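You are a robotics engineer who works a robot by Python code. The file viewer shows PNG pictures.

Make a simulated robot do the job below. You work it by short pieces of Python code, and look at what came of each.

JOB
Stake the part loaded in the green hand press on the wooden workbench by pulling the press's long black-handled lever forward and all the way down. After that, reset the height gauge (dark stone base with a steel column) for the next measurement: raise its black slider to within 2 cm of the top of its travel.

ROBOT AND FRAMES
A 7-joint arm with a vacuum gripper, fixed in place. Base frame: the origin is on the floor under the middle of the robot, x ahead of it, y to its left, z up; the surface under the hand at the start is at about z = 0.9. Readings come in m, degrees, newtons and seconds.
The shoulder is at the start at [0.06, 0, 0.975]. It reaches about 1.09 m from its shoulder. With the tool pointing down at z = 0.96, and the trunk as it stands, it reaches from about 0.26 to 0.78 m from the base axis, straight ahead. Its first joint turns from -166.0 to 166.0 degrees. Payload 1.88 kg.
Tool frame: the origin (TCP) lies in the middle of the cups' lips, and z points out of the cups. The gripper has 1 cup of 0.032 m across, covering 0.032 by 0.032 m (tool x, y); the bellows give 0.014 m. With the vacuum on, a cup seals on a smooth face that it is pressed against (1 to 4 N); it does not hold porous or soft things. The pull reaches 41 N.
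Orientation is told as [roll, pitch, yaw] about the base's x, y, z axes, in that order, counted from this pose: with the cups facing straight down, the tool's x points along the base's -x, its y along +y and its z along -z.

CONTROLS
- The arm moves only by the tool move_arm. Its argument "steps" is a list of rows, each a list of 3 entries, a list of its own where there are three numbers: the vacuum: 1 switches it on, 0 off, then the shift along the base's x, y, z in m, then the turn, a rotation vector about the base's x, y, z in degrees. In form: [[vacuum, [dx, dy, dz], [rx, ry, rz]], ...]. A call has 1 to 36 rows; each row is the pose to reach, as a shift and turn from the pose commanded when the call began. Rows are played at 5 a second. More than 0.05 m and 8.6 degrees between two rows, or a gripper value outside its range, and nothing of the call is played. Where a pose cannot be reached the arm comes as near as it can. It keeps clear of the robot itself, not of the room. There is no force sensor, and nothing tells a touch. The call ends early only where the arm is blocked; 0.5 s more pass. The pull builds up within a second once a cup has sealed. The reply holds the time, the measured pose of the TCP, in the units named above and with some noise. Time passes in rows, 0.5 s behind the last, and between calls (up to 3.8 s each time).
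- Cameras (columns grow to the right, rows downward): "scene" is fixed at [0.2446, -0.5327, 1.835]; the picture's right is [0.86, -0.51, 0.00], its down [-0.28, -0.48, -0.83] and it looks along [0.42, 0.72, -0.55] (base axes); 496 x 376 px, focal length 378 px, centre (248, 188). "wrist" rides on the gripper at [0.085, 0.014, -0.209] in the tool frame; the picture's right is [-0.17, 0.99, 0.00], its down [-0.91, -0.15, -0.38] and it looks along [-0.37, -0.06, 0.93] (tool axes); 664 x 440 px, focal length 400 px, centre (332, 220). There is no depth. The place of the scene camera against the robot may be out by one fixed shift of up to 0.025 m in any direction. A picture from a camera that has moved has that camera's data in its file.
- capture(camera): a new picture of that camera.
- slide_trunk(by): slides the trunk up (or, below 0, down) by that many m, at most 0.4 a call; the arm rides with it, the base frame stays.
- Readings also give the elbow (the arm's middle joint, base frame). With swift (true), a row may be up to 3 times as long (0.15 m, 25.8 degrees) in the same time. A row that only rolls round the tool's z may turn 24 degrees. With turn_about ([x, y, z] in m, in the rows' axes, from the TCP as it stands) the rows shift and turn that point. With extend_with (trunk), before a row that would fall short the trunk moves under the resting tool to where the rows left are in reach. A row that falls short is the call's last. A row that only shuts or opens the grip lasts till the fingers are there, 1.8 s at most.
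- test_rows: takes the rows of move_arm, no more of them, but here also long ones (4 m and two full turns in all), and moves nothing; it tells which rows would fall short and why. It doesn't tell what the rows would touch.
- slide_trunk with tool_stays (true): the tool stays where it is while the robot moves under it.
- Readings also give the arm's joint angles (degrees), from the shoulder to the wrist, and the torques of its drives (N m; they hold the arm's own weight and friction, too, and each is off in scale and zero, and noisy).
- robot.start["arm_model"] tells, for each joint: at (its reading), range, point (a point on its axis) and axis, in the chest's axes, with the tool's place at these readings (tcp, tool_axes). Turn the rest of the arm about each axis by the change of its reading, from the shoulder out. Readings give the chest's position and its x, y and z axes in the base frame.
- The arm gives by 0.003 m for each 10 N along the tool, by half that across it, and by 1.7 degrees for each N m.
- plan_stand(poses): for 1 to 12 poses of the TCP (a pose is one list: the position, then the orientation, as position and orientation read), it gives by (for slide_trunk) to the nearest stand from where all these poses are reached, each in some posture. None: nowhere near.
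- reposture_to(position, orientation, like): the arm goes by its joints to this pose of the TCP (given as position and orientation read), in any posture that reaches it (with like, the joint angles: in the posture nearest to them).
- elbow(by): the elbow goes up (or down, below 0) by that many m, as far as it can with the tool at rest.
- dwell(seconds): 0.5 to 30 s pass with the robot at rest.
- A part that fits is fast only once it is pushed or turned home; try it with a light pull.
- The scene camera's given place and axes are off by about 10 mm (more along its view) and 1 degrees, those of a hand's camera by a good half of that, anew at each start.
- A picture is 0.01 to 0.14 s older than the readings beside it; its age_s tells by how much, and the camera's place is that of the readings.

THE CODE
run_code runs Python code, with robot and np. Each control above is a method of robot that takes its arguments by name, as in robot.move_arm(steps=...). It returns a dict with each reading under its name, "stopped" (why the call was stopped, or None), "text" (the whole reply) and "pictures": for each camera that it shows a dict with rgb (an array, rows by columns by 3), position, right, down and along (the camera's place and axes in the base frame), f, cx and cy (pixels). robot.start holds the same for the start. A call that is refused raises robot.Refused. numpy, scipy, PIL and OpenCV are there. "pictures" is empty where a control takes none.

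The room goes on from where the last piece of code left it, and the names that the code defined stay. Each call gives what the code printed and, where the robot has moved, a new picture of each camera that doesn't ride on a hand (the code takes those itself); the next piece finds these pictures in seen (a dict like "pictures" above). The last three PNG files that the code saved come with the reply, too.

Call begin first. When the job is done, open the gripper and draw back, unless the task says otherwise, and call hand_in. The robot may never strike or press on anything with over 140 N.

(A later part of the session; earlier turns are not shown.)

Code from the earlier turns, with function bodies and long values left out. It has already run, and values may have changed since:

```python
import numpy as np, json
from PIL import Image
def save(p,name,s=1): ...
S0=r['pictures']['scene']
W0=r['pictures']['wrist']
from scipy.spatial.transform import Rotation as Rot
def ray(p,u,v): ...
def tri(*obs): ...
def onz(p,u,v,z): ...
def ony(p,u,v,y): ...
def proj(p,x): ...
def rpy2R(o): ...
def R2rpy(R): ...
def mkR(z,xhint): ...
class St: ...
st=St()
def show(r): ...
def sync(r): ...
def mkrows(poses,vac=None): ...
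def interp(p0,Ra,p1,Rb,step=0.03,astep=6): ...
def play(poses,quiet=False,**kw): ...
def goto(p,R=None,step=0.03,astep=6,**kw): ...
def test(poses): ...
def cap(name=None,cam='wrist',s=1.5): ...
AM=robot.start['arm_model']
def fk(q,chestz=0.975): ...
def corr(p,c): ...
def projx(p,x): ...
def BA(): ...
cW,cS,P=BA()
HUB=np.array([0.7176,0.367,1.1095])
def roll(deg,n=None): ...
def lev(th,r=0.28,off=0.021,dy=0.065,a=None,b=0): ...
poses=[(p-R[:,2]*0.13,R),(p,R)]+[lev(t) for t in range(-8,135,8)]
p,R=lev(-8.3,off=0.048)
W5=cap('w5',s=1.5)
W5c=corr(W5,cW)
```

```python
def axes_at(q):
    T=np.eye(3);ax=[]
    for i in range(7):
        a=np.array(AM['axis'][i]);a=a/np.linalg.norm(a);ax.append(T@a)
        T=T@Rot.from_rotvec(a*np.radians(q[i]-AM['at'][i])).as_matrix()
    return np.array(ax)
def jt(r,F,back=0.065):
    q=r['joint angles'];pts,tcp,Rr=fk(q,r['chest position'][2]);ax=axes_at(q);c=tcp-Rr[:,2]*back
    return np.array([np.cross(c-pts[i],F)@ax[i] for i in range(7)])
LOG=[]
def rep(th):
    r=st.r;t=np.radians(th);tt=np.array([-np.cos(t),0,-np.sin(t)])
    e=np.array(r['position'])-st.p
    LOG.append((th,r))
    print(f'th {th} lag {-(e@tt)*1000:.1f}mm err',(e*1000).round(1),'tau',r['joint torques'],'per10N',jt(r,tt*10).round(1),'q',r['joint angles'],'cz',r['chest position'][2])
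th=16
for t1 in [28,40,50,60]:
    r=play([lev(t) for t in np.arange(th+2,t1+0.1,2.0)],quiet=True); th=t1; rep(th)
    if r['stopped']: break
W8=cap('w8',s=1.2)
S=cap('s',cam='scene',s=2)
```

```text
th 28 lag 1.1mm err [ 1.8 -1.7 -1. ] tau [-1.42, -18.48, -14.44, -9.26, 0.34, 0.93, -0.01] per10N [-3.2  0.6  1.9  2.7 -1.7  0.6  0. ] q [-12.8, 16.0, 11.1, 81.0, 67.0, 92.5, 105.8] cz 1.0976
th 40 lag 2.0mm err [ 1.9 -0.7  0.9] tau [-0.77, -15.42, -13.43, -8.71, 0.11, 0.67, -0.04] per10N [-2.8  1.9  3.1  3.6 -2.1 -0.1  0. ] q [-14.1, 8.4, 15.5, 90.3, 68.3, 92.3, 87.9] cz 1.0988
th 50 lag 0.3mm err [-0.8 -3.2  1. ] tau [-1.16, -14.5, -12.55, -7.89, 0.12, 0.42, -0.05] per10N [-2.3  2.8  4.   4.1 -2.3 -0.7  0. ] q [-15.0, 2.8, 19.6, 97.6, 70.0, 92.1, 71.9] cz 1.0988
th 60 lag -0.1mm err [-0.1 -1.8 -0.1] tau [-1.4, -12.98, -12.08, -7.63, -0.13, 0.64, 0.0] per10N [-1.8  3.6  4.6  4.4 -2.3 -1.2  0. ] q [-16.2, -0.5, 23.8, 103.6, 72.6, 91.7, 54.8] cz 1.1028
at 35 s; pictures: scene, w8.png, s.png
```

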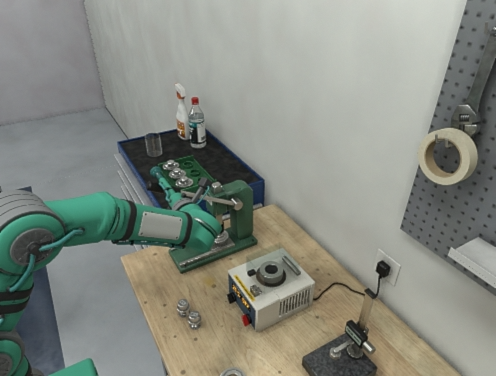

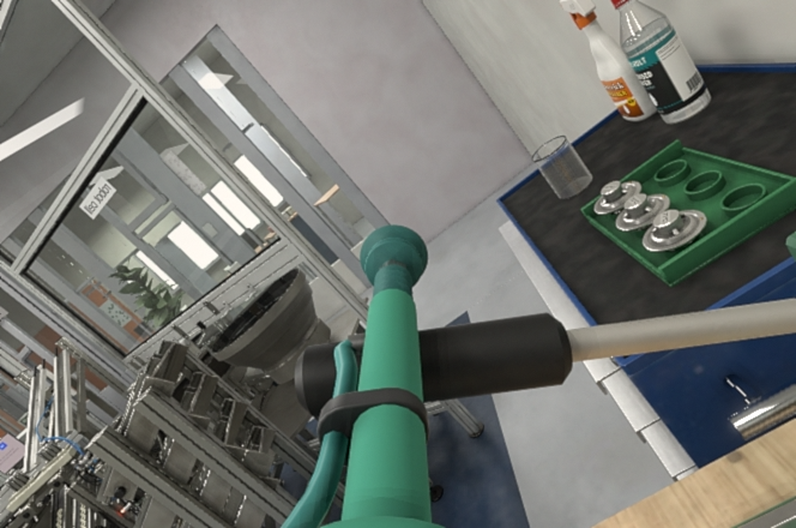

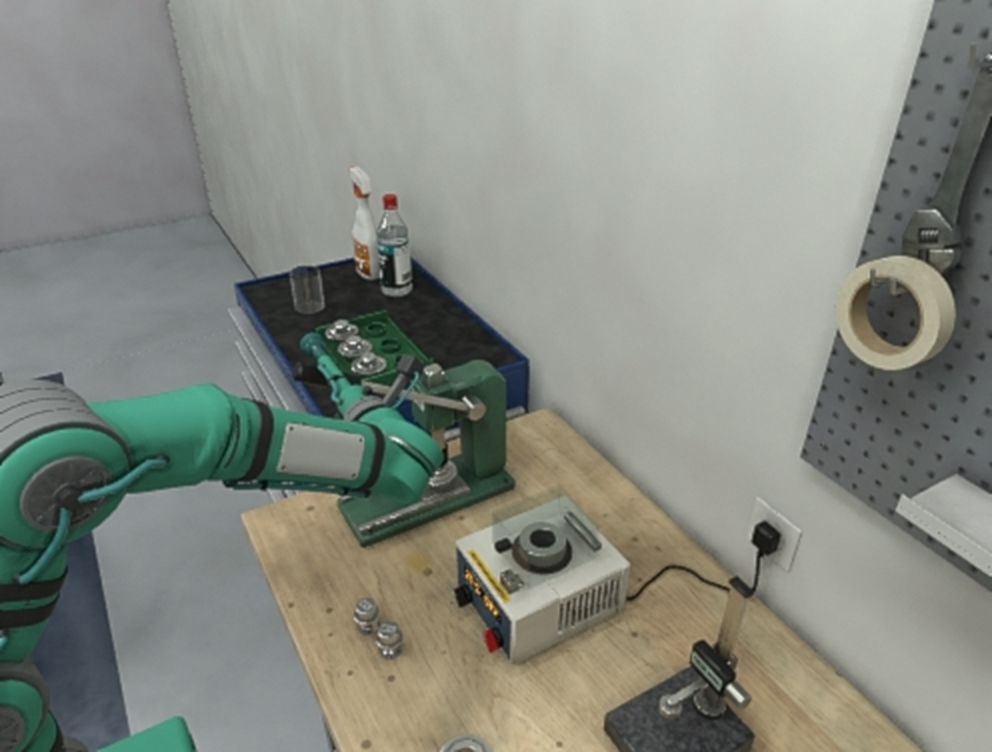

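```python
def Fest(r,th):
    t=np.radians(th);tt=np.array([-np.cos(t),0,-np.sin(t)])
    j=jt(r,tt); return (r['joint torques'][4]-0.7)/j[4]
while th<80:
    th+=1
    r=play([lev(th)],quiet=True); rep(th); F=Fest(r,th); print('   F',round(F,1))
    if r['stopped'] or F>12: break
W9=cap('w9',s=1.2)
S=cap('s',cam='scene',s=2.5)
```

```text
th 61 lag 0.5mm err [-0.4 -1.6  0.8] tau [-0.65, -12.14, -11.91, -7.56, -0.1, 0.41, -0.05] per10N [-1.8  3.7  4.6  4.4 -2.3 -1.3  0. ] q [-16.3, -0.6, 24.2, 103.9, 72.4, 92.0, 53.1] cz 1.1027
   F 3.5
th 62 lag 1.4mm err [ 1.3 -1.6  0.9] tau [-0.41, -12.25, -11.51, -6.94, 0.0, 0.04, -0.08] per10N [-1.7  3.8  4.7  4.4 -2.3 -1.3  0. ] q [-16.4, -0.7, 24.5, 104.1, 72.4, 91.9, 52.0] cz 1.1027
   F 3.0
th 63 lag 0.8mm err [ 1.  -2.8  0.4] tau [-0.08, -11.56, -11.36, -7.23, -0.05, 0.08, -0.08] per10N [-1.7  3.8  4.7  4.4 -2.3 -1.4  0. ] q [-16.5, -0.9, 25.1, 104.6, 72.7, 92.3, 49.9] cz 1.1027
   F 3.3
th 64 lag 0.9mm err [ 1.1 -1.2  0.5] tau [-0.19, -11.79, -11.43, -6.87, 0.06, 0.01, -0.07] per10N [-1.6  3.9  4.8  4.4 -2.3 -1.4  0. ] q [-16.6, -1.1, 25.4, 104.8, 72.7, 92.0, 48.6] cz 1.1027
   F 2.8
th 65 lag 1.3mm err [ 0.4 -2.3  1.2] tau [-0.25, -12.38, -11.34, -6.7, -0.05, 0.38, -0.11] per10N [-1.5  4.   4.8  4.4 -2.3 -1.4  0. ] q [-16.7, -1.2, 26.0, 105.3, 73.0, 92.4, 46.5] cz 1.1027
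   F 3.3
th 66 lag 0.3mm err [ 1.2 -1.4 -0.2] tau [-0.37, -11.48, -11.52, -6.96, -0.02, 0.1, -0.06] per10N [-1.5  4.   4.8  4.4 -2.2 -1.5  0. ] q [-16.8, -1.5, 26.5, 105.8, 73.3, 92.2, 44.8] cz 1.1027
   F 3.2
th 67 lag 0.7mm err [ 2.2 -1.5 -0.1] tau [-0.12, -12.13, -11.62, -6.92, 0.16, 0.12, -0.09] per10N [-1.4  4.1  4.9  4.4 -2.2 -1.5  0. ] q [-16.8, -1.6, 26.9, 106.0, 73.3, 92.4, 43.3] cz 1.1027
   F 2.4
th 68 lag 0.7mm err [ 0.8 -1.2  0.4] tau [0.11, -12.17, -11.38, -6.86, 0.06, 0.14, -0.08] per10N [-1.4  4.1  4.9  4.3 -2.2 -1.6  0. ] q [-16.9, -1.9, 27.4, 106.4, 73.5, 92.2, 41.5] cz 1.1027
   F 2.9
th 69 lag -0.4mm err [ 0.4 -2.  -0.5] tau [-0.06, -11.93, -11.44, -6.49, 0.02, 0.08, -0.06] per10N [-1.3  4.2  4.9  4.3 -2.2 -1.6  0. ] q [-17.0, -1.9, 28.0, 106.7, 73.7, 92.8, 39.3] cz 1.1027
   F 3.1
th 70 lag -0.4mm err [-0.3 -1.3 -0.3] tau [-0.32, -11.66, -11.4, -6.66, -0.14, 0.44, -0.11] per10N [-1.2  4.2  4.9  4.3 -2.1 -1.7  0. ] q [-17.0, -2.0, 28.4, 107.0, 73.8, 92.8, 38.1] cz 1.1026
   F 3.9
th 71 lag -0.3mm err [ 0.4 -2.1 -0.4] tau [-1.18, -11.78, -11.63, -6.5, -0.28, 0.49, -0.1] per10N [-1.2  4.3  5.   4.3 -2.1 -1.7  0. ] q [-17.2, -2.3, 29.0, 107.5, 74.5, 92.6, 35.9] cz 1.1027
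   F 4.7
th 72 lag -0.4mm err [ 0.4 -3.1 -0.6] tau [-0.28, -11.92, -11.35, -6.43, -0.01, 0.08, -0.05] per10N [-1.1  4.3  5.   4.2 -2.1 -1.7  0. ] q [-17.2, -2.3, 29.4, 107.7, 74.5, 92.7, 34.6] cz 1.1027
   F 3.4
th 73 lag 0.2mm err [ 2.1 -1.9 -0.4] tau [-0.5, -11.44, -11.25, -6.72, -0.11, 0.33, -0.12] per10N [-1.1  4.4  5.   4.2 -2.  -1.8  0. ] q [-17.3, -2.4, 30.0, 107.9, 74.7, 92.8, 32.5] cz 1.1027
   F 4.0
th 74 lag 1.0mm err [ 1.2 -1.   0.7] tau [-0.72, -11.75, -11.36, -6.34, -0.1, 0.31, -0.1] per10N [-1.   4.4  5.   4.2 -2.  -1.8  0. ] q [-17.4, -2.4, 30.4, 108.1, 74.8, 92.8, 31.2] cz 1.1027
   F 4.0
th 75 lag 0.6mm err [ 2.3 -1.8  0. ] tau [-0.93, -11.33, -11.53, -6.96, -0.14, 0.42, -0.12] per10N [-0.9  4.4  5.   4.1 -2.  -1.8  0. ] q [-17.5, -2.3, 31.0, 108.3, 75.1, 93.2, 29.2] cz 1.1027
   F 4.3
th 76 lag 1.6mm err [ 1.2 -1.7  1.4] tau [-1.12, -11.06, -11.6, -6.55, -0.26, 0.39, -0.03] per10N [-0.9  4.5  5.   4.1 -1.9 -1.9  0. ] q [-17.5, -2.4, 31.4, 108.4, 75.0, 93.0, 27.6] cz 1.1027
   F 5.0
th 77 lag 0.1mm err [ 0.8 -2.2 -0. ] tau [-0.96, -11.71, -11.61, -6.29, -0.39, 0.51, -0.08] per10N [-0.8  4.5  5.   4.  -1.9 -1.9  0. ] q [-17.6, -2.2, 32.1, 108.5, 75.1, 93.6, 25.5] cz 1.1026
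   F 5.8
th 78 lag -0.4mm err [ 0.1 -0.8 -0.5] tau [-0.43, -11.25, -11.71, -6.37, -0.12, 0.22, -0.03] per10N [-0.8  4.5  5.   4.  -1.9 -1.9  0. ] q [-17.5, -2.1, 32.5, 108.4, 74.8, 93.8, 23.7] cz 1.1027
   F 4.4
th 79 lag 1.0mm err [ 1.2 -1.9  0.8] tau [0.04, -12.11, -11.31, -5.87, 0.03, 0.08, -0.09] per10N [-0.7  4.6  5.   3.9 -1.8 -1.9  0. ] q [-17.6, -2.2, 33.0, 108.7, 75.2, 93.8, 22.1] cz 1.1027
   F 3.7
th 80 lag -0.3mm err [ 0.1 -2.8 -0.3] tau [0.07, -11.94, -11.32, -5.93, 0.16, 0.19, -0.08] per10N [-0.6  4.6  5.   3.9 -1.8 -2.   0. ] q [-17.7, -2.0, 33.5, 108.7, 75.2, 94.1, 20.5] cz 1.1027
   F 3.1
at 46 s; pictures: scene, w9.png, s.png
```

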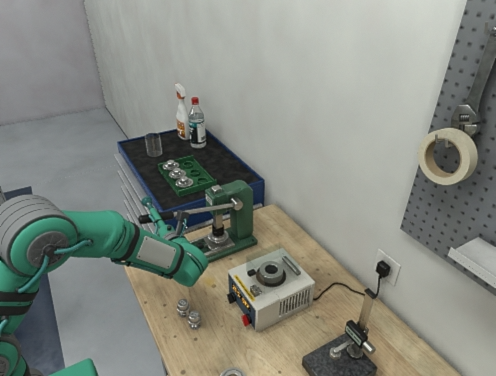

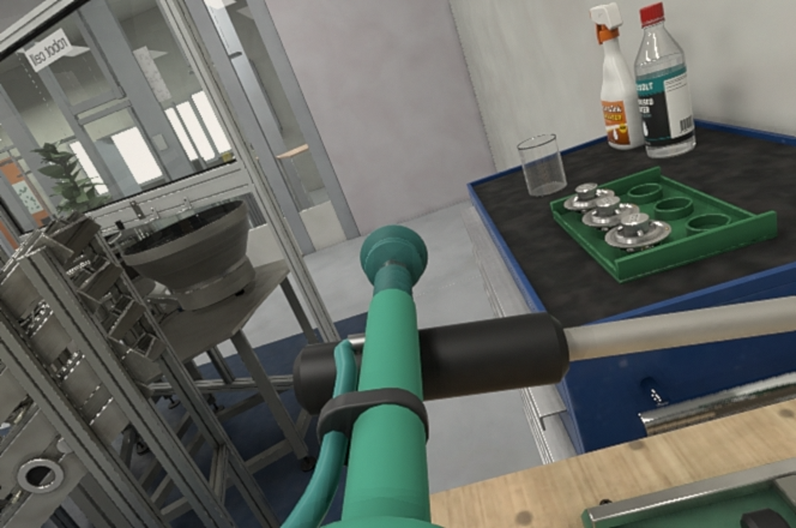

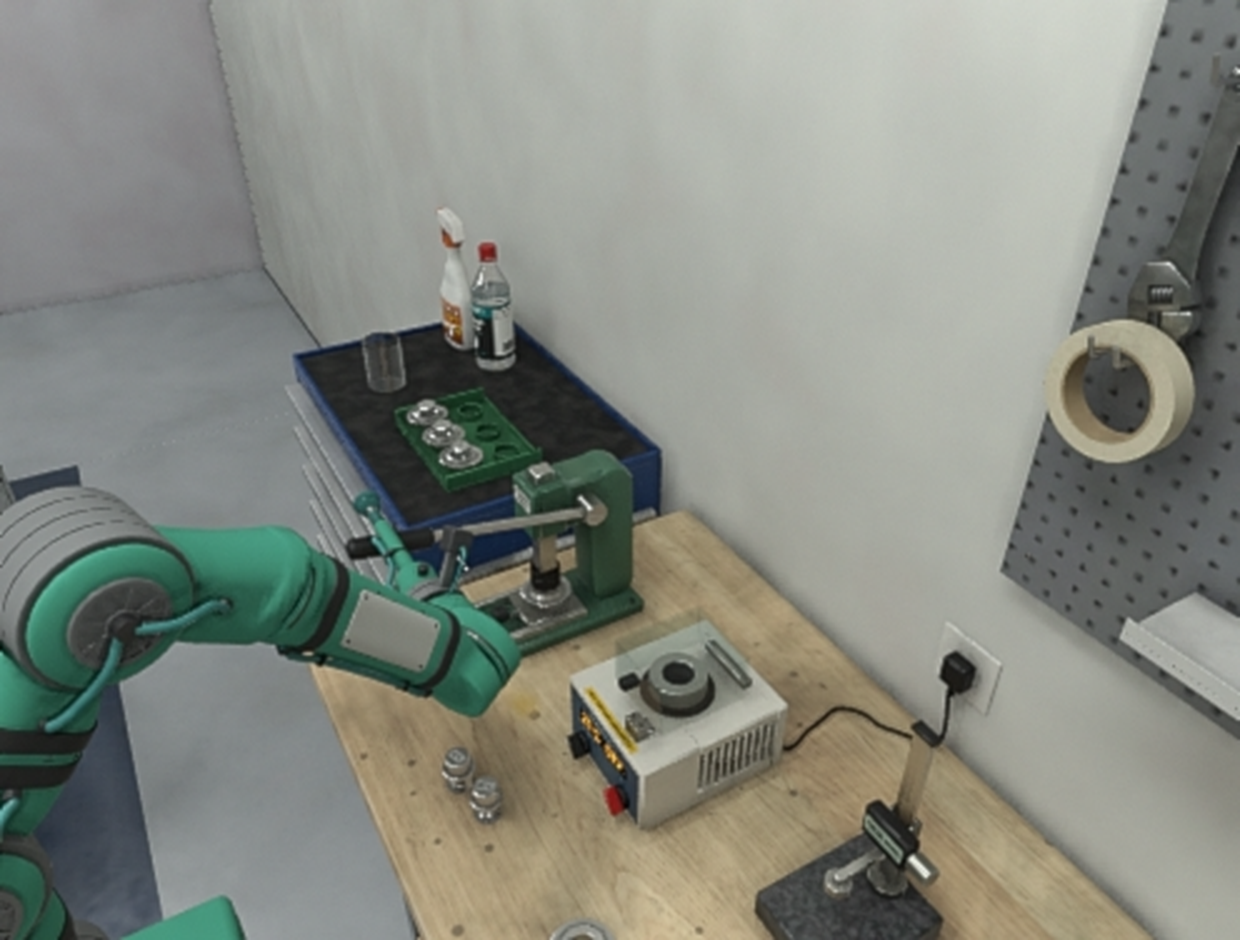

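```python
def rep(th):
    r=st.r;t=np.radians(th);tt=np.array([-np.cos(t),0,-np.sin(t)])
    e=np.array(r['position'])-st.p
    LOG.append((th,r))
    ae=Rot.from_matrix(rpy2R(r['orientation'])@st.R.T).as_rotvec(degrees=True)
    print(f'th {th} lag {-(e@tt)*1000:.1f}mm aerr',ae.round(1),'tau',r['joint torques'],'per10N',jt(r,tt*10).round(1),'F',round(Fest(r,th),1))
while th<104:
    th+=1
    r=play([lev(th)],quiet=True); rep(th); F=Fest(r,th)
    if r['stopped'] or F>12 or r['joint torques'][2]>-6.5: break
W9=cap('w9',s=1.2)
S=cap('s',cam='scene',s=2.5)
```

```text
th 81 lag 2.5mm aerr [-0.7  0.1  0.3] tau [0.24, -9.68, -10.2, -4.99, -0.66, -0.39, -0.03] per10N [-0.6  4.6  5.   3.8 -1.7 -2.   0. ] F 7.8
th 82 lag 4.6mm aerr [-0.9  0.1 -0. ] tau [-1.01, -8.16, -7.57, -2.64, -1.65, -1.6, -0.08] per10N [-0.5  4.6  5.   3.8 -1.7 -2.   0. ] F 13.8
at 48 s; pictures: scene, w9.png, s.png
```

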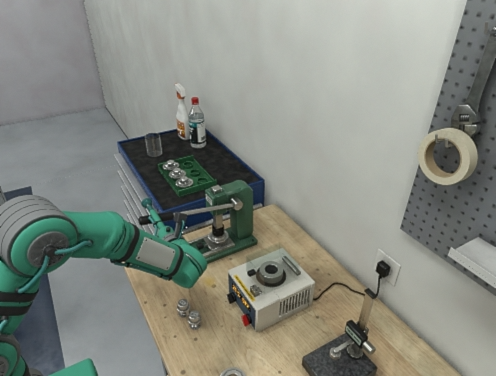

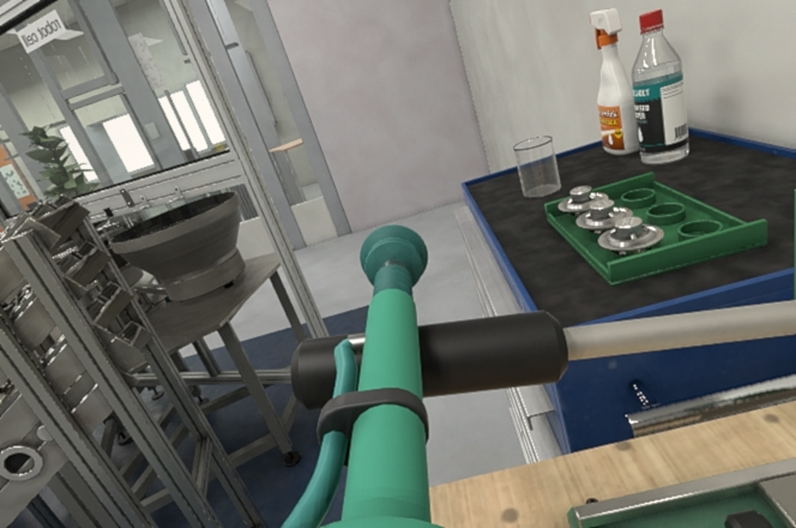

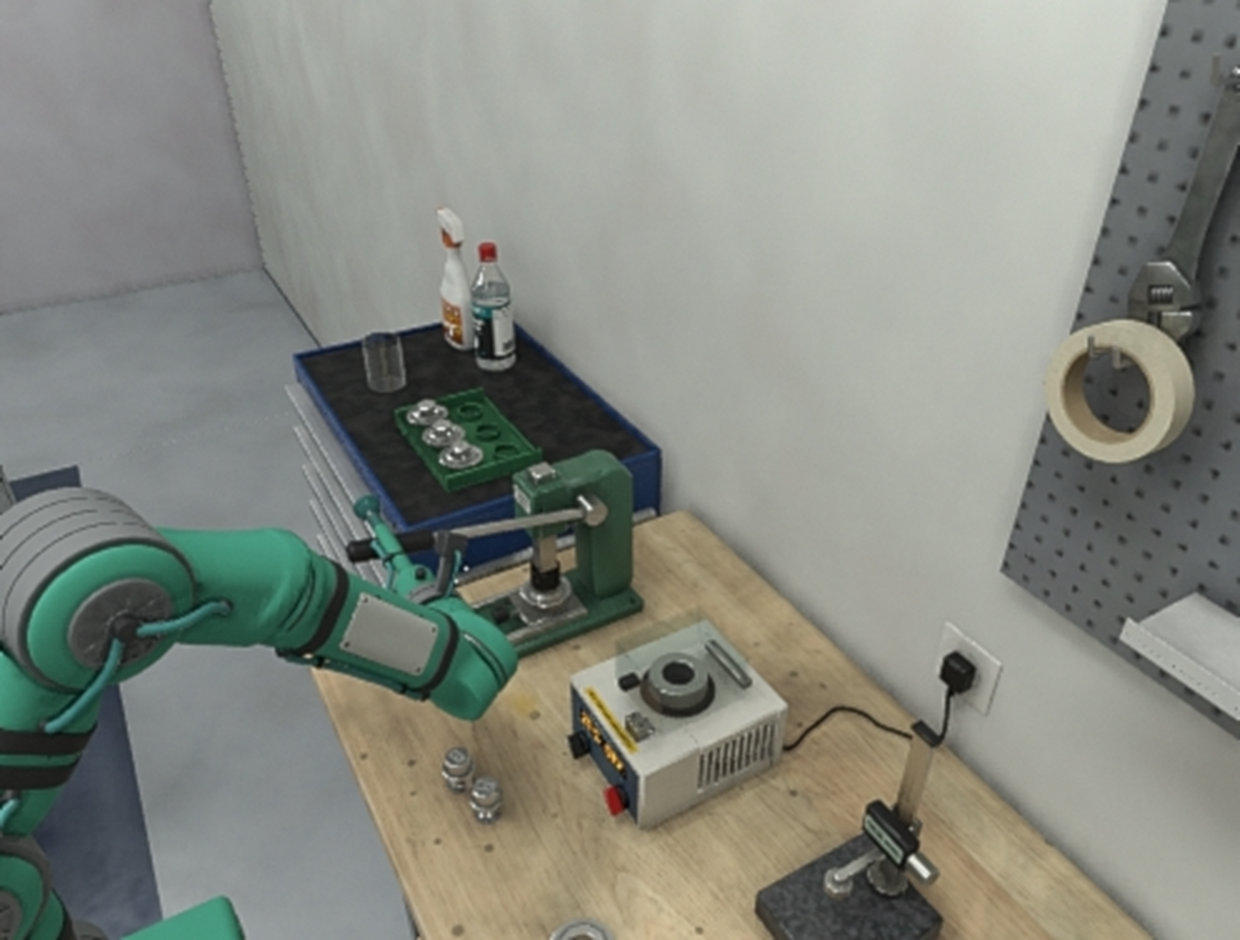

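```python
def trueang(r):
    Rm=rpy2R(r['orientation']);p=np.array(r['position']);z=Rm[:,2]
    c=p-z*(p[1]-HUB[1])/z[1]; d=c-HUB
    return np.degrees(np.arctan2(-d[0],d[2])+np.arcsin(0.021/np.hypot(d[0],d[2])))
for t,r in LOG[-5:]: print(t,round(trueang(r),2))
def F3(r): return (r['joint torques'][2]+13.3)/0.5
while th<90:
    th+=0.5
    r=play([lev(th)],quiet=True); rep(th); F=Fest(r,th); print('   true',round(trueang(r),2),'F3',round(F3(r),1))
    if r['stopped'] or F>30 or F3(r)>30: break
W10=cap('w10',s=1.2)
S=cap('s',cam='scene',s=2.5)
```

```text
78 78.0
79 78.71
80 79.97
81 80.33
82 80.86
th 82.5 lag 5.0mm aerr [-1.1 -0.2 -0.2] tau [-0.54, -7.49, -6.62, -2.37, -1.83, -2.07, -0.05] per10N [-0.5  4.6  5.   3.8 -1.7 -2.   0. ] F 15.0
   true 81.24 F3 13.4
th 83.0 lag 7.1mm aerr [-1.1 -0.1  0.1] tau [-1.67, -5.82, -5.19, -1.0, -2.62, -2.74, -0.01] per10N [-0.4  4.7  5.   3.8 -1.7 -2.   0. ] F 19.9
   true 81.3 F3 16.2
th 83.5 lag 9.2mm aerr [-1.3 -0.1  0.2] tau [-0.78, -4.47, -3.82, 0.25, -3.27, -3.2, -0.02] per10N [-0.4  4.7  5.   3.7 -1.7 -2.   0. ] F 24.0
   true 81.31 F3 19.0
th 84.0 lag 9.6mm aerr [-1.7  0.1  0.1] tau [-0.84, -3.19, -2.47, 1.44, -3.53, -3.98, -0.05] per10N [-0.4  4.7  5.   3.7 -1.6 -2.   0. ] F 25.8
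   true 81.64 F3 21.7
th 84.5 lag 11.5mm aerr [-1.8 -0.4  0.3] tau [-0.44, -1.71, -1.1, 2.22, -3.8, -4.68, -0.03] per10N [-0.3  4.7  5.   3.7 -1.6 -2.   0. ] F 27.6
   true 81.73 F3 24.4
th 85.0 lag 13.5mm aerr [-1.9 -0.2  0.1] tau [-0.07, 0.2, 0.74, 3.64, -4.22, -5.54, -0.05] per10N [-0.3  4.7  4.9  3.7 -1.6 -2.   0. ] F 30.5
   true 81.8 F3 28.1
at 50 s; pictures: scene, w10.png, s.png
```

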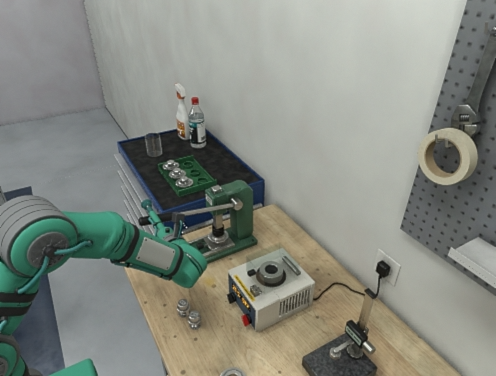

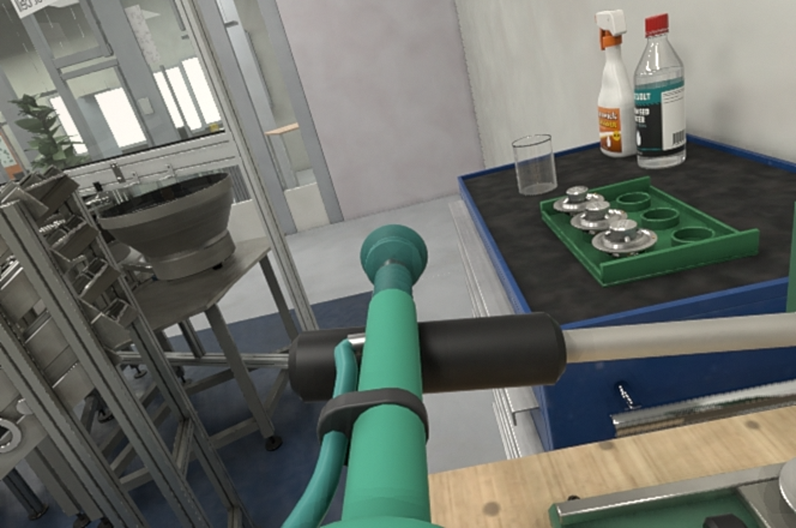

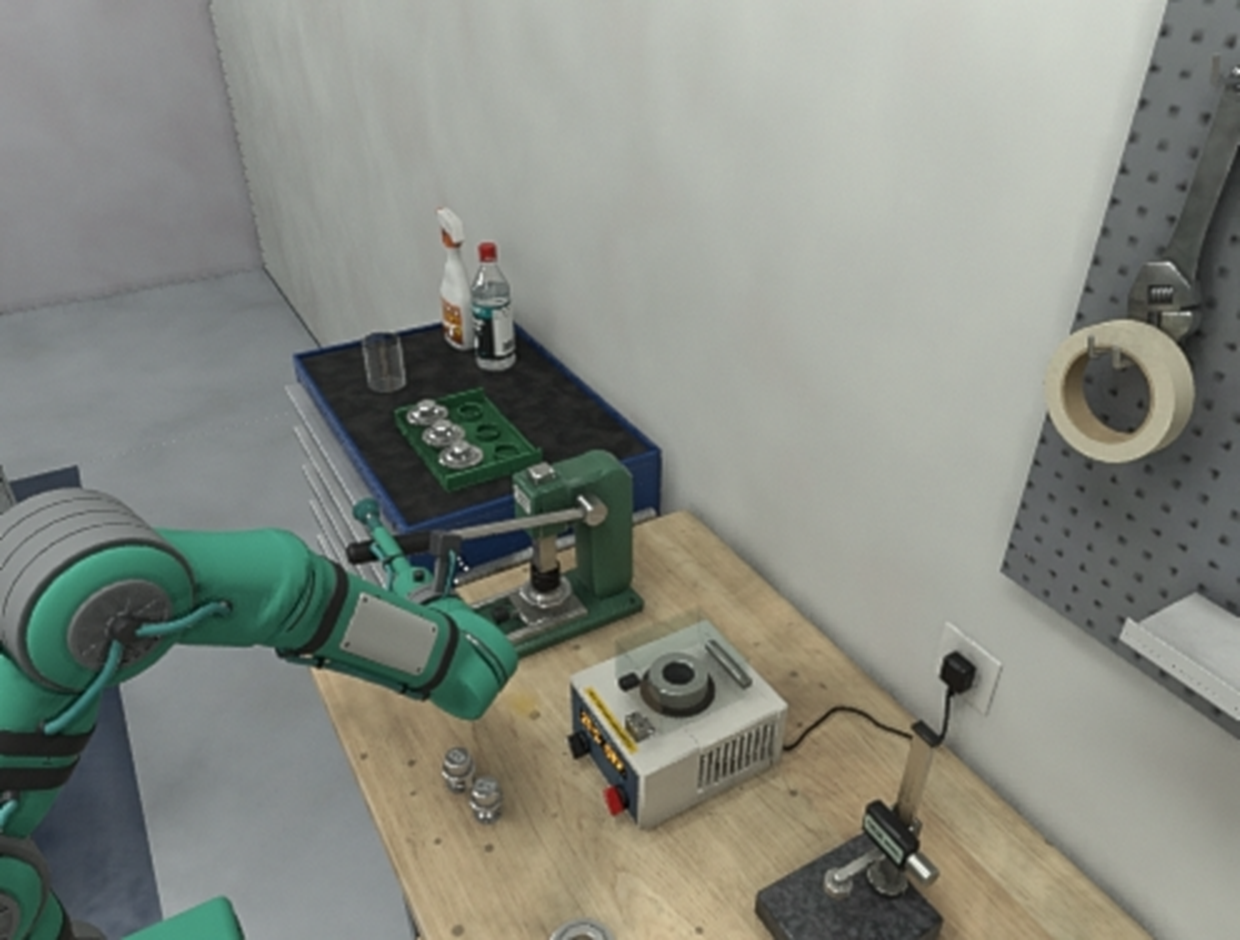

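```python
while th<90:
    th+=0.5
    r=play([lev(th)],quiet=True); rep(th); F=Fest(r,th); print('   true',round(trueang(r),2),'F3',round(F3(r),1))
    if r['stopped'] or F>45 or F3(r)>44: break
r=robot.dwell(seconds=1.0); st.r=r; rep(th); print('   true',round(trueang(r),2),'F3',round(F3(r),1))
W11=cap('w11',s=1.2)
S1=cap(None,cam='scene')
def crop(p,box,name,s=6):
    im=Image.fromarray(np.asarray(p['rgb']).astype(np.uint8)).crop(box); im=im.resize((im.width*s,im.height*s),Image.BICUBIC)
    if name: im.save(name+'.png')
    return im
ims=[crop(x,(180,160,270,270),None,5) for x in (S0,S,S1)]
Image.fromarray(np.hstack([np.array(i) for i in ims])).save('cmp.png')
```

```text
th 85.5 lag 15.3mm aerr [-2.3 -0.4 -0.1] tau [-0.28, 2.15, 3.11, 5.62, -5.61, -6.54, -0.01] per10N [-0.3  4.7  4.9  3.7 -1.6 -2.   0. ] F 39.5
   true 81.86 F3 32.8
th 86.0 lag 17.4mm aerr [-2.4 -0.7 -0.2] tau [0.58, 3.46, 4.04, 5.85, -5.32, -7.03, -0.12] per10N [-0.3  4.7  4.9  3.7 -1.6 -2.   0. ] F 37.9
   true 81.88 F3 34.7
th 86.5 lag 19.7mm aerr [-2.6 -0.4 -0.2] tau [0.42, 5.97, 6.66, 8.24, -6.37, -8.23, -0.08] per10N [-0.2  4.7  4.9  3.7 -1.6 -2.   0. ] F 45.1
   true 81.86 F3 39.9
th 86.5 lag 19.7mm aerr [-2.8 -0.3 -0.3] tau [0.27, 5.61, 6.39, 7.58, -6.23, -7.75, -0.13] per10N [-0.2  4.7  4.9  3.7 -1.6 -2.   0. ] F 44.2
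   true 81.82 F3 39.4
at 52 s; pictures: scene, w11.png, cmp.png
```

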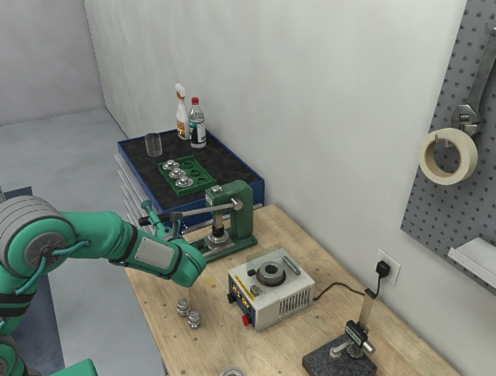

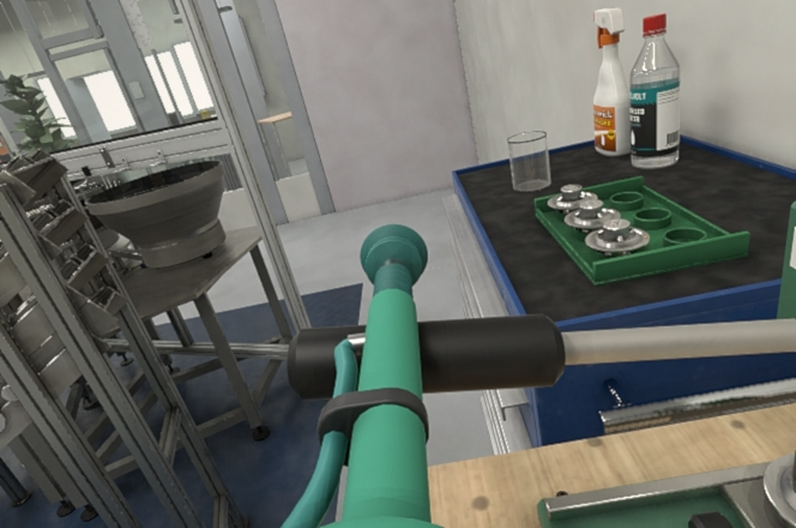

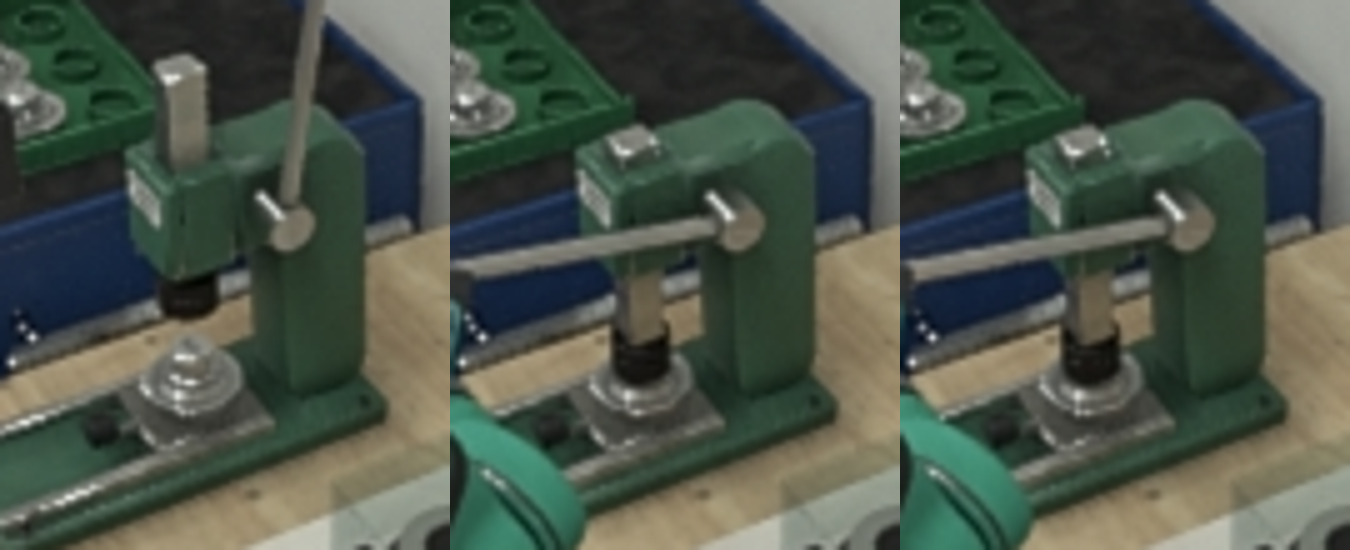

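```python
r=play([lev(t) for t in list(np.arange(86,78,-1.0))+list(np.arange(78,59,-2.0))],quiet=True); th=60; rep(th)
W=cap('w12',s=1.2)
```

```text
th 60 lag 0.3mm aerr [-0.4  0.1  0.3] tau [-0.33, -12.57, -12.12, -7.22, 0.1, 0.1, -0.06] per10N [-1.8  3.6  4.6  4.4 -2.3 -1.2  0. ] F 2.6
at 56 s; pictures: scene, w12.png
```

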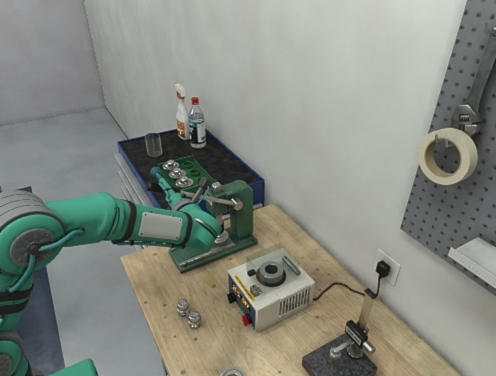

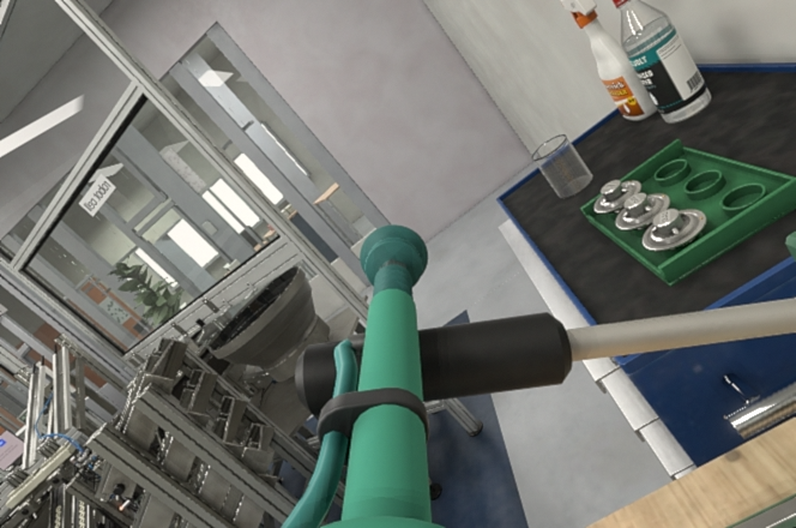

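```python
r=play([lev(t) for t in np.arange(58,-8.1,-2.0)],quiet=True)
p,R=lev(-8.3,off=0.048)
r=goto(p,R,step=0.008)
W=cap('w13',s=1.2)
```

```text
t 64.9 pos [0.8196, 0.416, 1.3769] ori [-87.9, -8.3, 166.2] stop None 
  q [-9.8, 47.9, -2.7, 44.7, 65.4, 78.8, 166.9] tau [0.55, -26.59, -16.79, -9.87, 0.68, 0.48, -0.03] elbow [0.3697, 0.0516, 1.3474] chest z 1.1035
at 65 s; pictures: scene, w13.png
```

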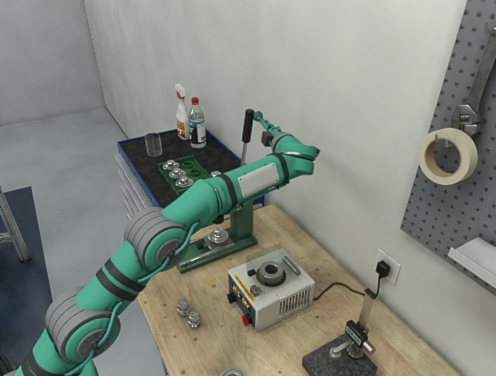

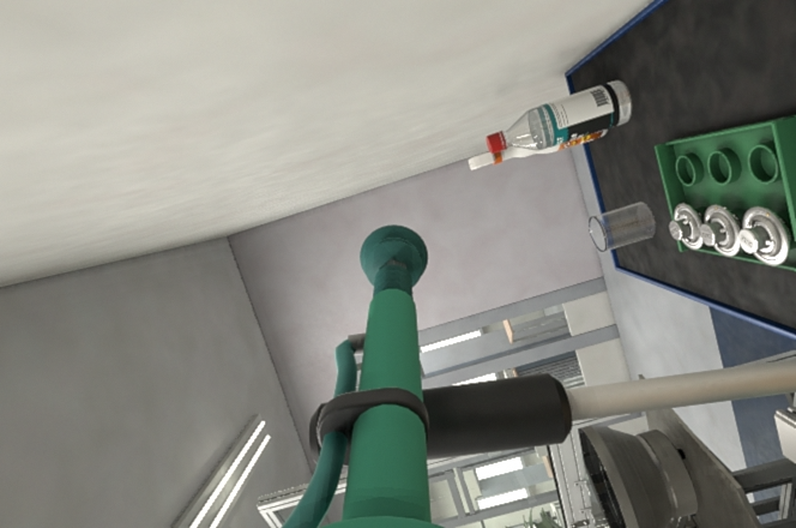

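```python
r=goto(p-R[:,2]*0.13,R,step=0.02)
r=goto([0.55,0.2,1.36],mkR([0.2,1,0],[1,0,0]))
r=roll(-180)
r=goto([0.55,0.15,1.28],mkR([0.2,1,-0.3],[-1,0,0]))
W14=cap('w14',s=2)
Rg=mkR([0.6,0,-0.8],[0,0,-1])
test([(np.array([0.55,-0.05,1.25]),Rg)])
```

```text
t 66.8 pos [0.7903, 0.289, 1.3808] ori [-88.0, -8.3, 166.1] stop None 
  q [0.7, 36.6, 1.7, 57.6, 62.1, 91.8, 155.3] tau [0.07, -24.41, -16.2, -9.85, 0.69, 0.59, -0.11] elbow [0.3319, -0.0046, 1.3941] chest z 1.1034
t 69.1 pos [0.5502, 0.1966, 1.3591] ori [-89.8, -0.3, 168.4] stop None 
  q [13.5, -1.7, 14.6, 101.8, 52.4, 112.0, 118.9] tau [-0.05, -12.31, -11.89, -8.94, 0.68, 0.77, -0.07] elbow [0.1343, -0.0183, 1.4859] chest z 1.1036
t 72.6 pos [0.5505, 0.1991, 1.3587] ori [89.8, 0.2, -11.3] stop None 
  q [13.3, -9.7, 30.6, 91.6, 52.4, 112.1, -58.8] tau [-0.42, -11.54, -13.1, -9.05, 0.76, 0.78, -0.02] elbow [0.1335, -0.0174, 1.4725] chest z 1.1037
t 73.9 pos [0.5515, 0.1459, 1.2782] ori [73.6, -3.0, -10.4] stop None 
  q [18.1, -7.7, 30.1, 88.9, 36.9, 109.6, -60.8] tau [-0.72, -12.79, -13.86, -9.42, 0.62, 0.64, 0.01] elbow [0.1396, -0.024, 1.4703] chest z 1.1037
every row is in reach
at 74 s; pictures: scene, w14.png
```

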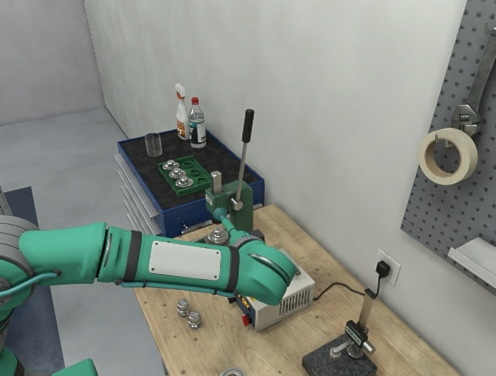

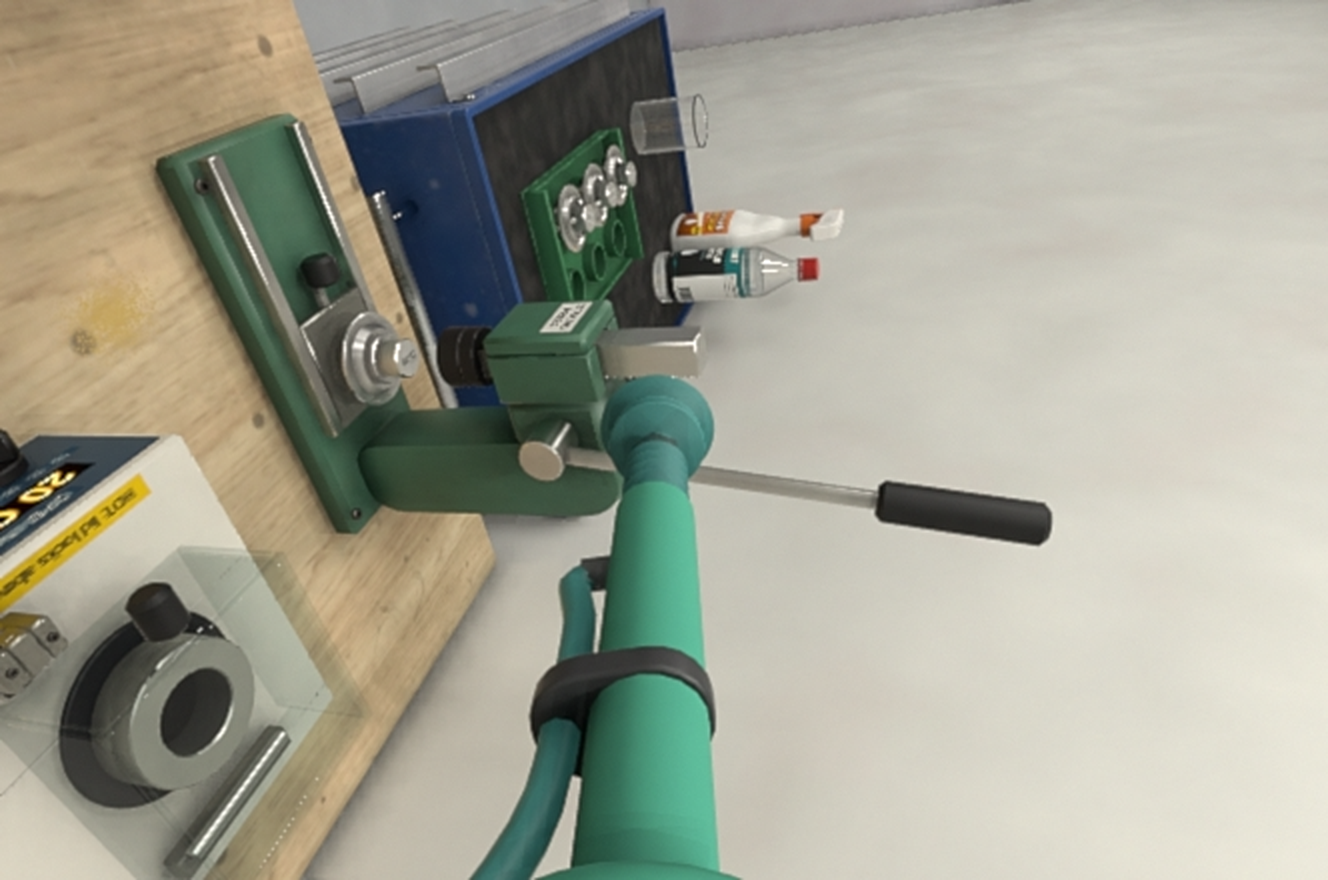

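```python
r=goto([0.55,-0.05,1.22],mkR([0.6,0,-0.8],[0,0,-1]))
G1=cap('g1',s=2)
r=goto([0.60,-0.28,1.15],mkR([0.7,0.0,-0.7],[0,0,-1]))
G2=cap('g2',s=2)
```

```text
t 77.0 pos [0.5531, -0.05, 1.22] ori [0.5, -36.8, -0.4] stop None 
  q [9.9, -30.7, 28.0, 99.9, -5.9, 54.5, -27.9] tau [-0.66, -4.15, -10.96, -10.19, -0.02, -0.15, -0.02] elbow [-0.0062, 0.011, 1.4765] chest z 1.1037
t 79.3 pos [0.6, -0.2833, 1.1488] ori [0.4, -45.0, -0.1] stop None 
  q [41.3, -15.7, 38.3, 87.8, 31.7, 49.1, -80.9] tau [-0.72, -11.49, -13.97, -9.28, 0.43, -0.01, -0.01] elbow [0.1042, -0.0391, 1.462] chest z 1.1037
at 79 s; pictures: scene, g1.png, g2.png
```

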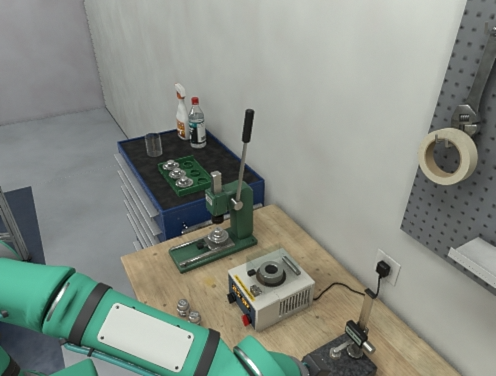

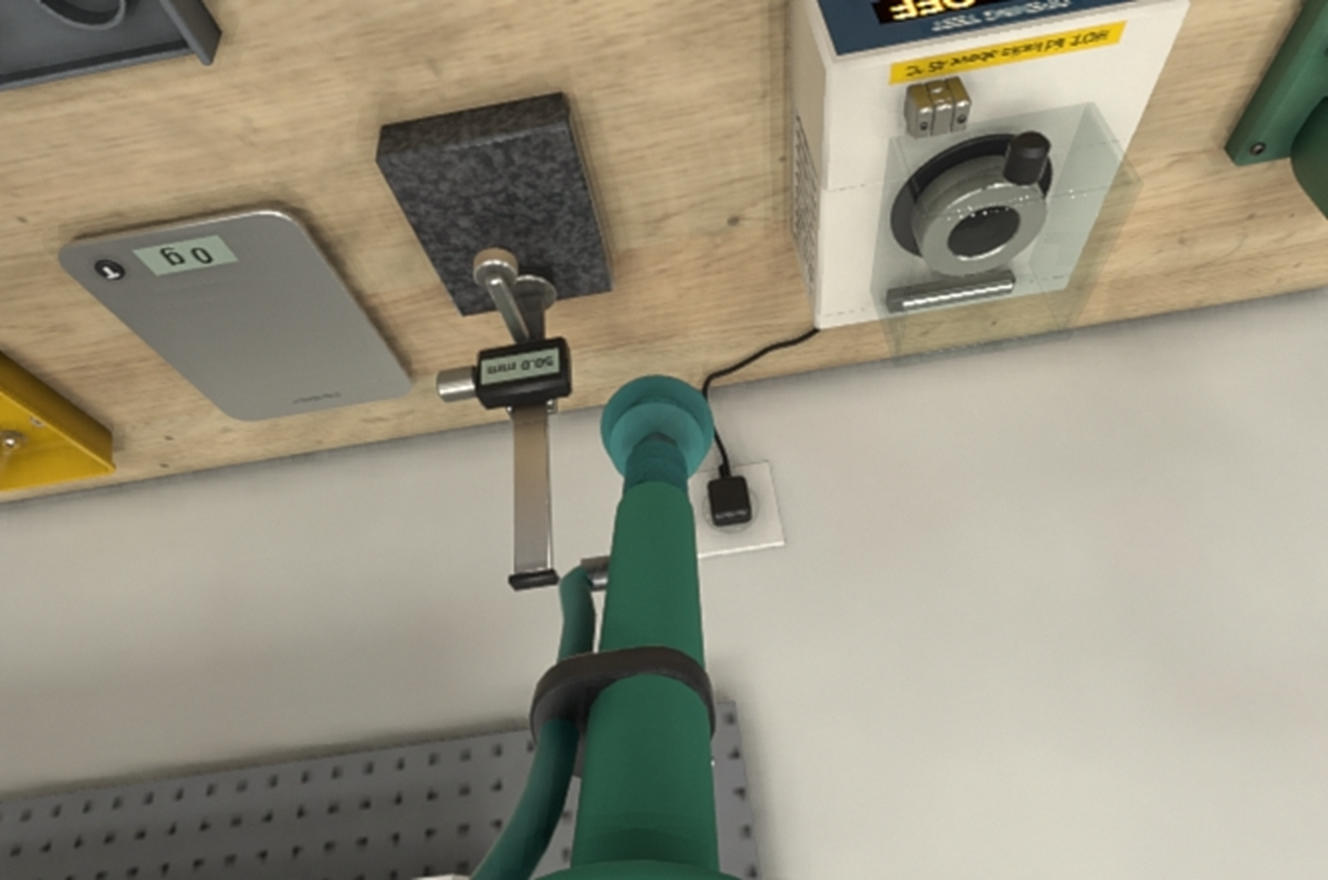

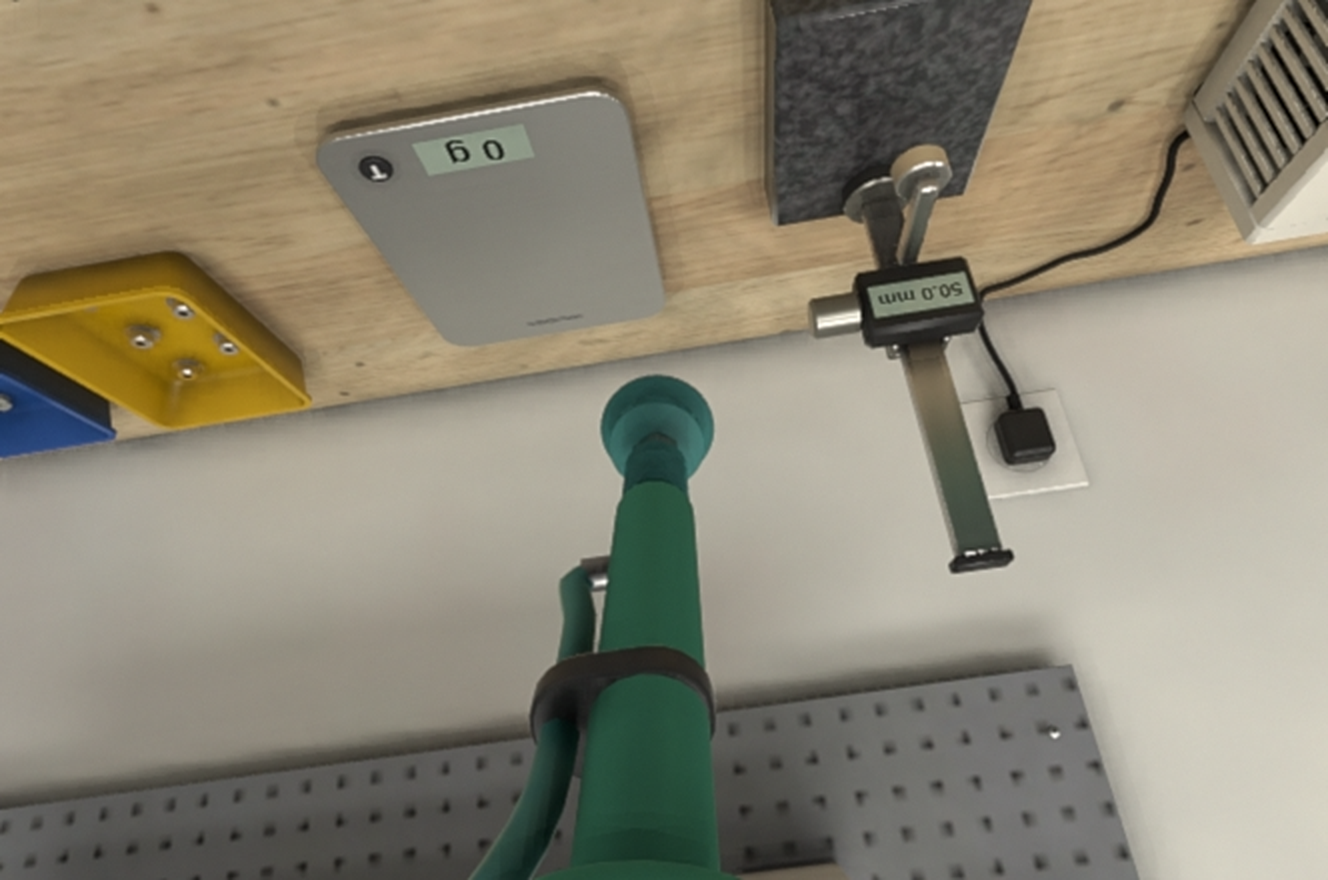

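```python
G1c,G2c,S0c,W0c=corr(G1,cW),corr(G2,cW),corr(S0,cS),corr(W0,cW)
def t2(a,b,s=None):
    o=[(G1c,a[0]/2,a[1]/2),(G2c,b[0]/2,b[1]/2)]
    if s: o.append((S0c,s[0]/2.5,s[1]/2.5))
    return tri(*o)
print('knob end',t2((439,386),(811,319)),t2((439,386),(811,319),(930,873)))
print('knob root',t2((476,382),(860,313)))
print('cap',t2((533,580),(981,561)),t2((533,580),(981,561),(926,733)))
print('disp c',t2((520,366),(920,295)))
print('disp corners',t2((480,361),(866,288)),t2((558,348),(964,272)),t2((482,385),(874,317)),t2((560,372),(974,302)))
print('probe',t2((495,268),(921,170)))
print('base back R',t2((464,316),(778,225)),'base back L',t2((611,290),(963,194)))
print('base front', onz(G1c,376/2,160/2,0.93),onz(G1c,570/2,122/2,0.93))
print('scale',t2((108,269),(376,168)))
print('knot',t2((734,220),(1116,105)))
ims=[crop(G1,(200,110,300,310),None,5).rotate(180),crop(G2,(395,60,515,300),None,5).rotate(180)]
im=Image.new('RGB',(1100+500,1200));im.paste(ims[0],(0,0));im.paste(ims[1],(500,0));im.paste(crop(S0,(300,276,400,376),None,5),(1100,0));im.save('cmp.png')
```

```text
knob end (array([ 0.763 , -0.2052,  1.0291]), [0.0003, 0.0003]) (array([ 0.766 , -0.2049,  1.0282]), [0.0016, 0.001, 0.0022])
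knob root (array([ 0.7617, -0.18  ,  1.0313]), [0.0006, 0.0006])
cap (array([ 0.7792, -0.1494,  1.1655]), [0.0006, 0.0006]) (array([ 0.7807, -0.1502,  1.1647]), [0.0007, 0.0014, 0.0016])
disp c (array([ 0.7559, -0.1492,  1.0295]), [0.0002, 0.0002])
disp corners (array([ 0.7549, -0.1752,  1.0207]), [0.0003, 0.0003]) (array([ 0.756 , -0.1241,  1.0201]), [0.0001, 0.0001]) (array([ 0.7577, -0.1745,  1.0375]), [0.0007, 0.0007]) (array([ 0.757 , -0.1237,  1.0383]), [0.0004, 0.0004])
probe (array([ 0.7037, -0.1492,  0.9932]), [0.0004, 0.0004])
base back R (array([ 0.8036, -0.2056,  0.9355]), [0.0004, 0.0004]) base back L (array([ 0.8013, -0.0925,  0.9373]), [0.0001, 0.0001])
base front [ 0.6617 -0.2104  0.93  ] [ 0.6601 -0.0898  0.93  ]
scale (array([ 0.7114, -0.4223,  0.9239]), [0.0005, 0.0005])
knot (array([0.7878, 0.0057, 0.9018]), [0.0001, 0.0001])
at 79 s; pictures: cmp.png
```

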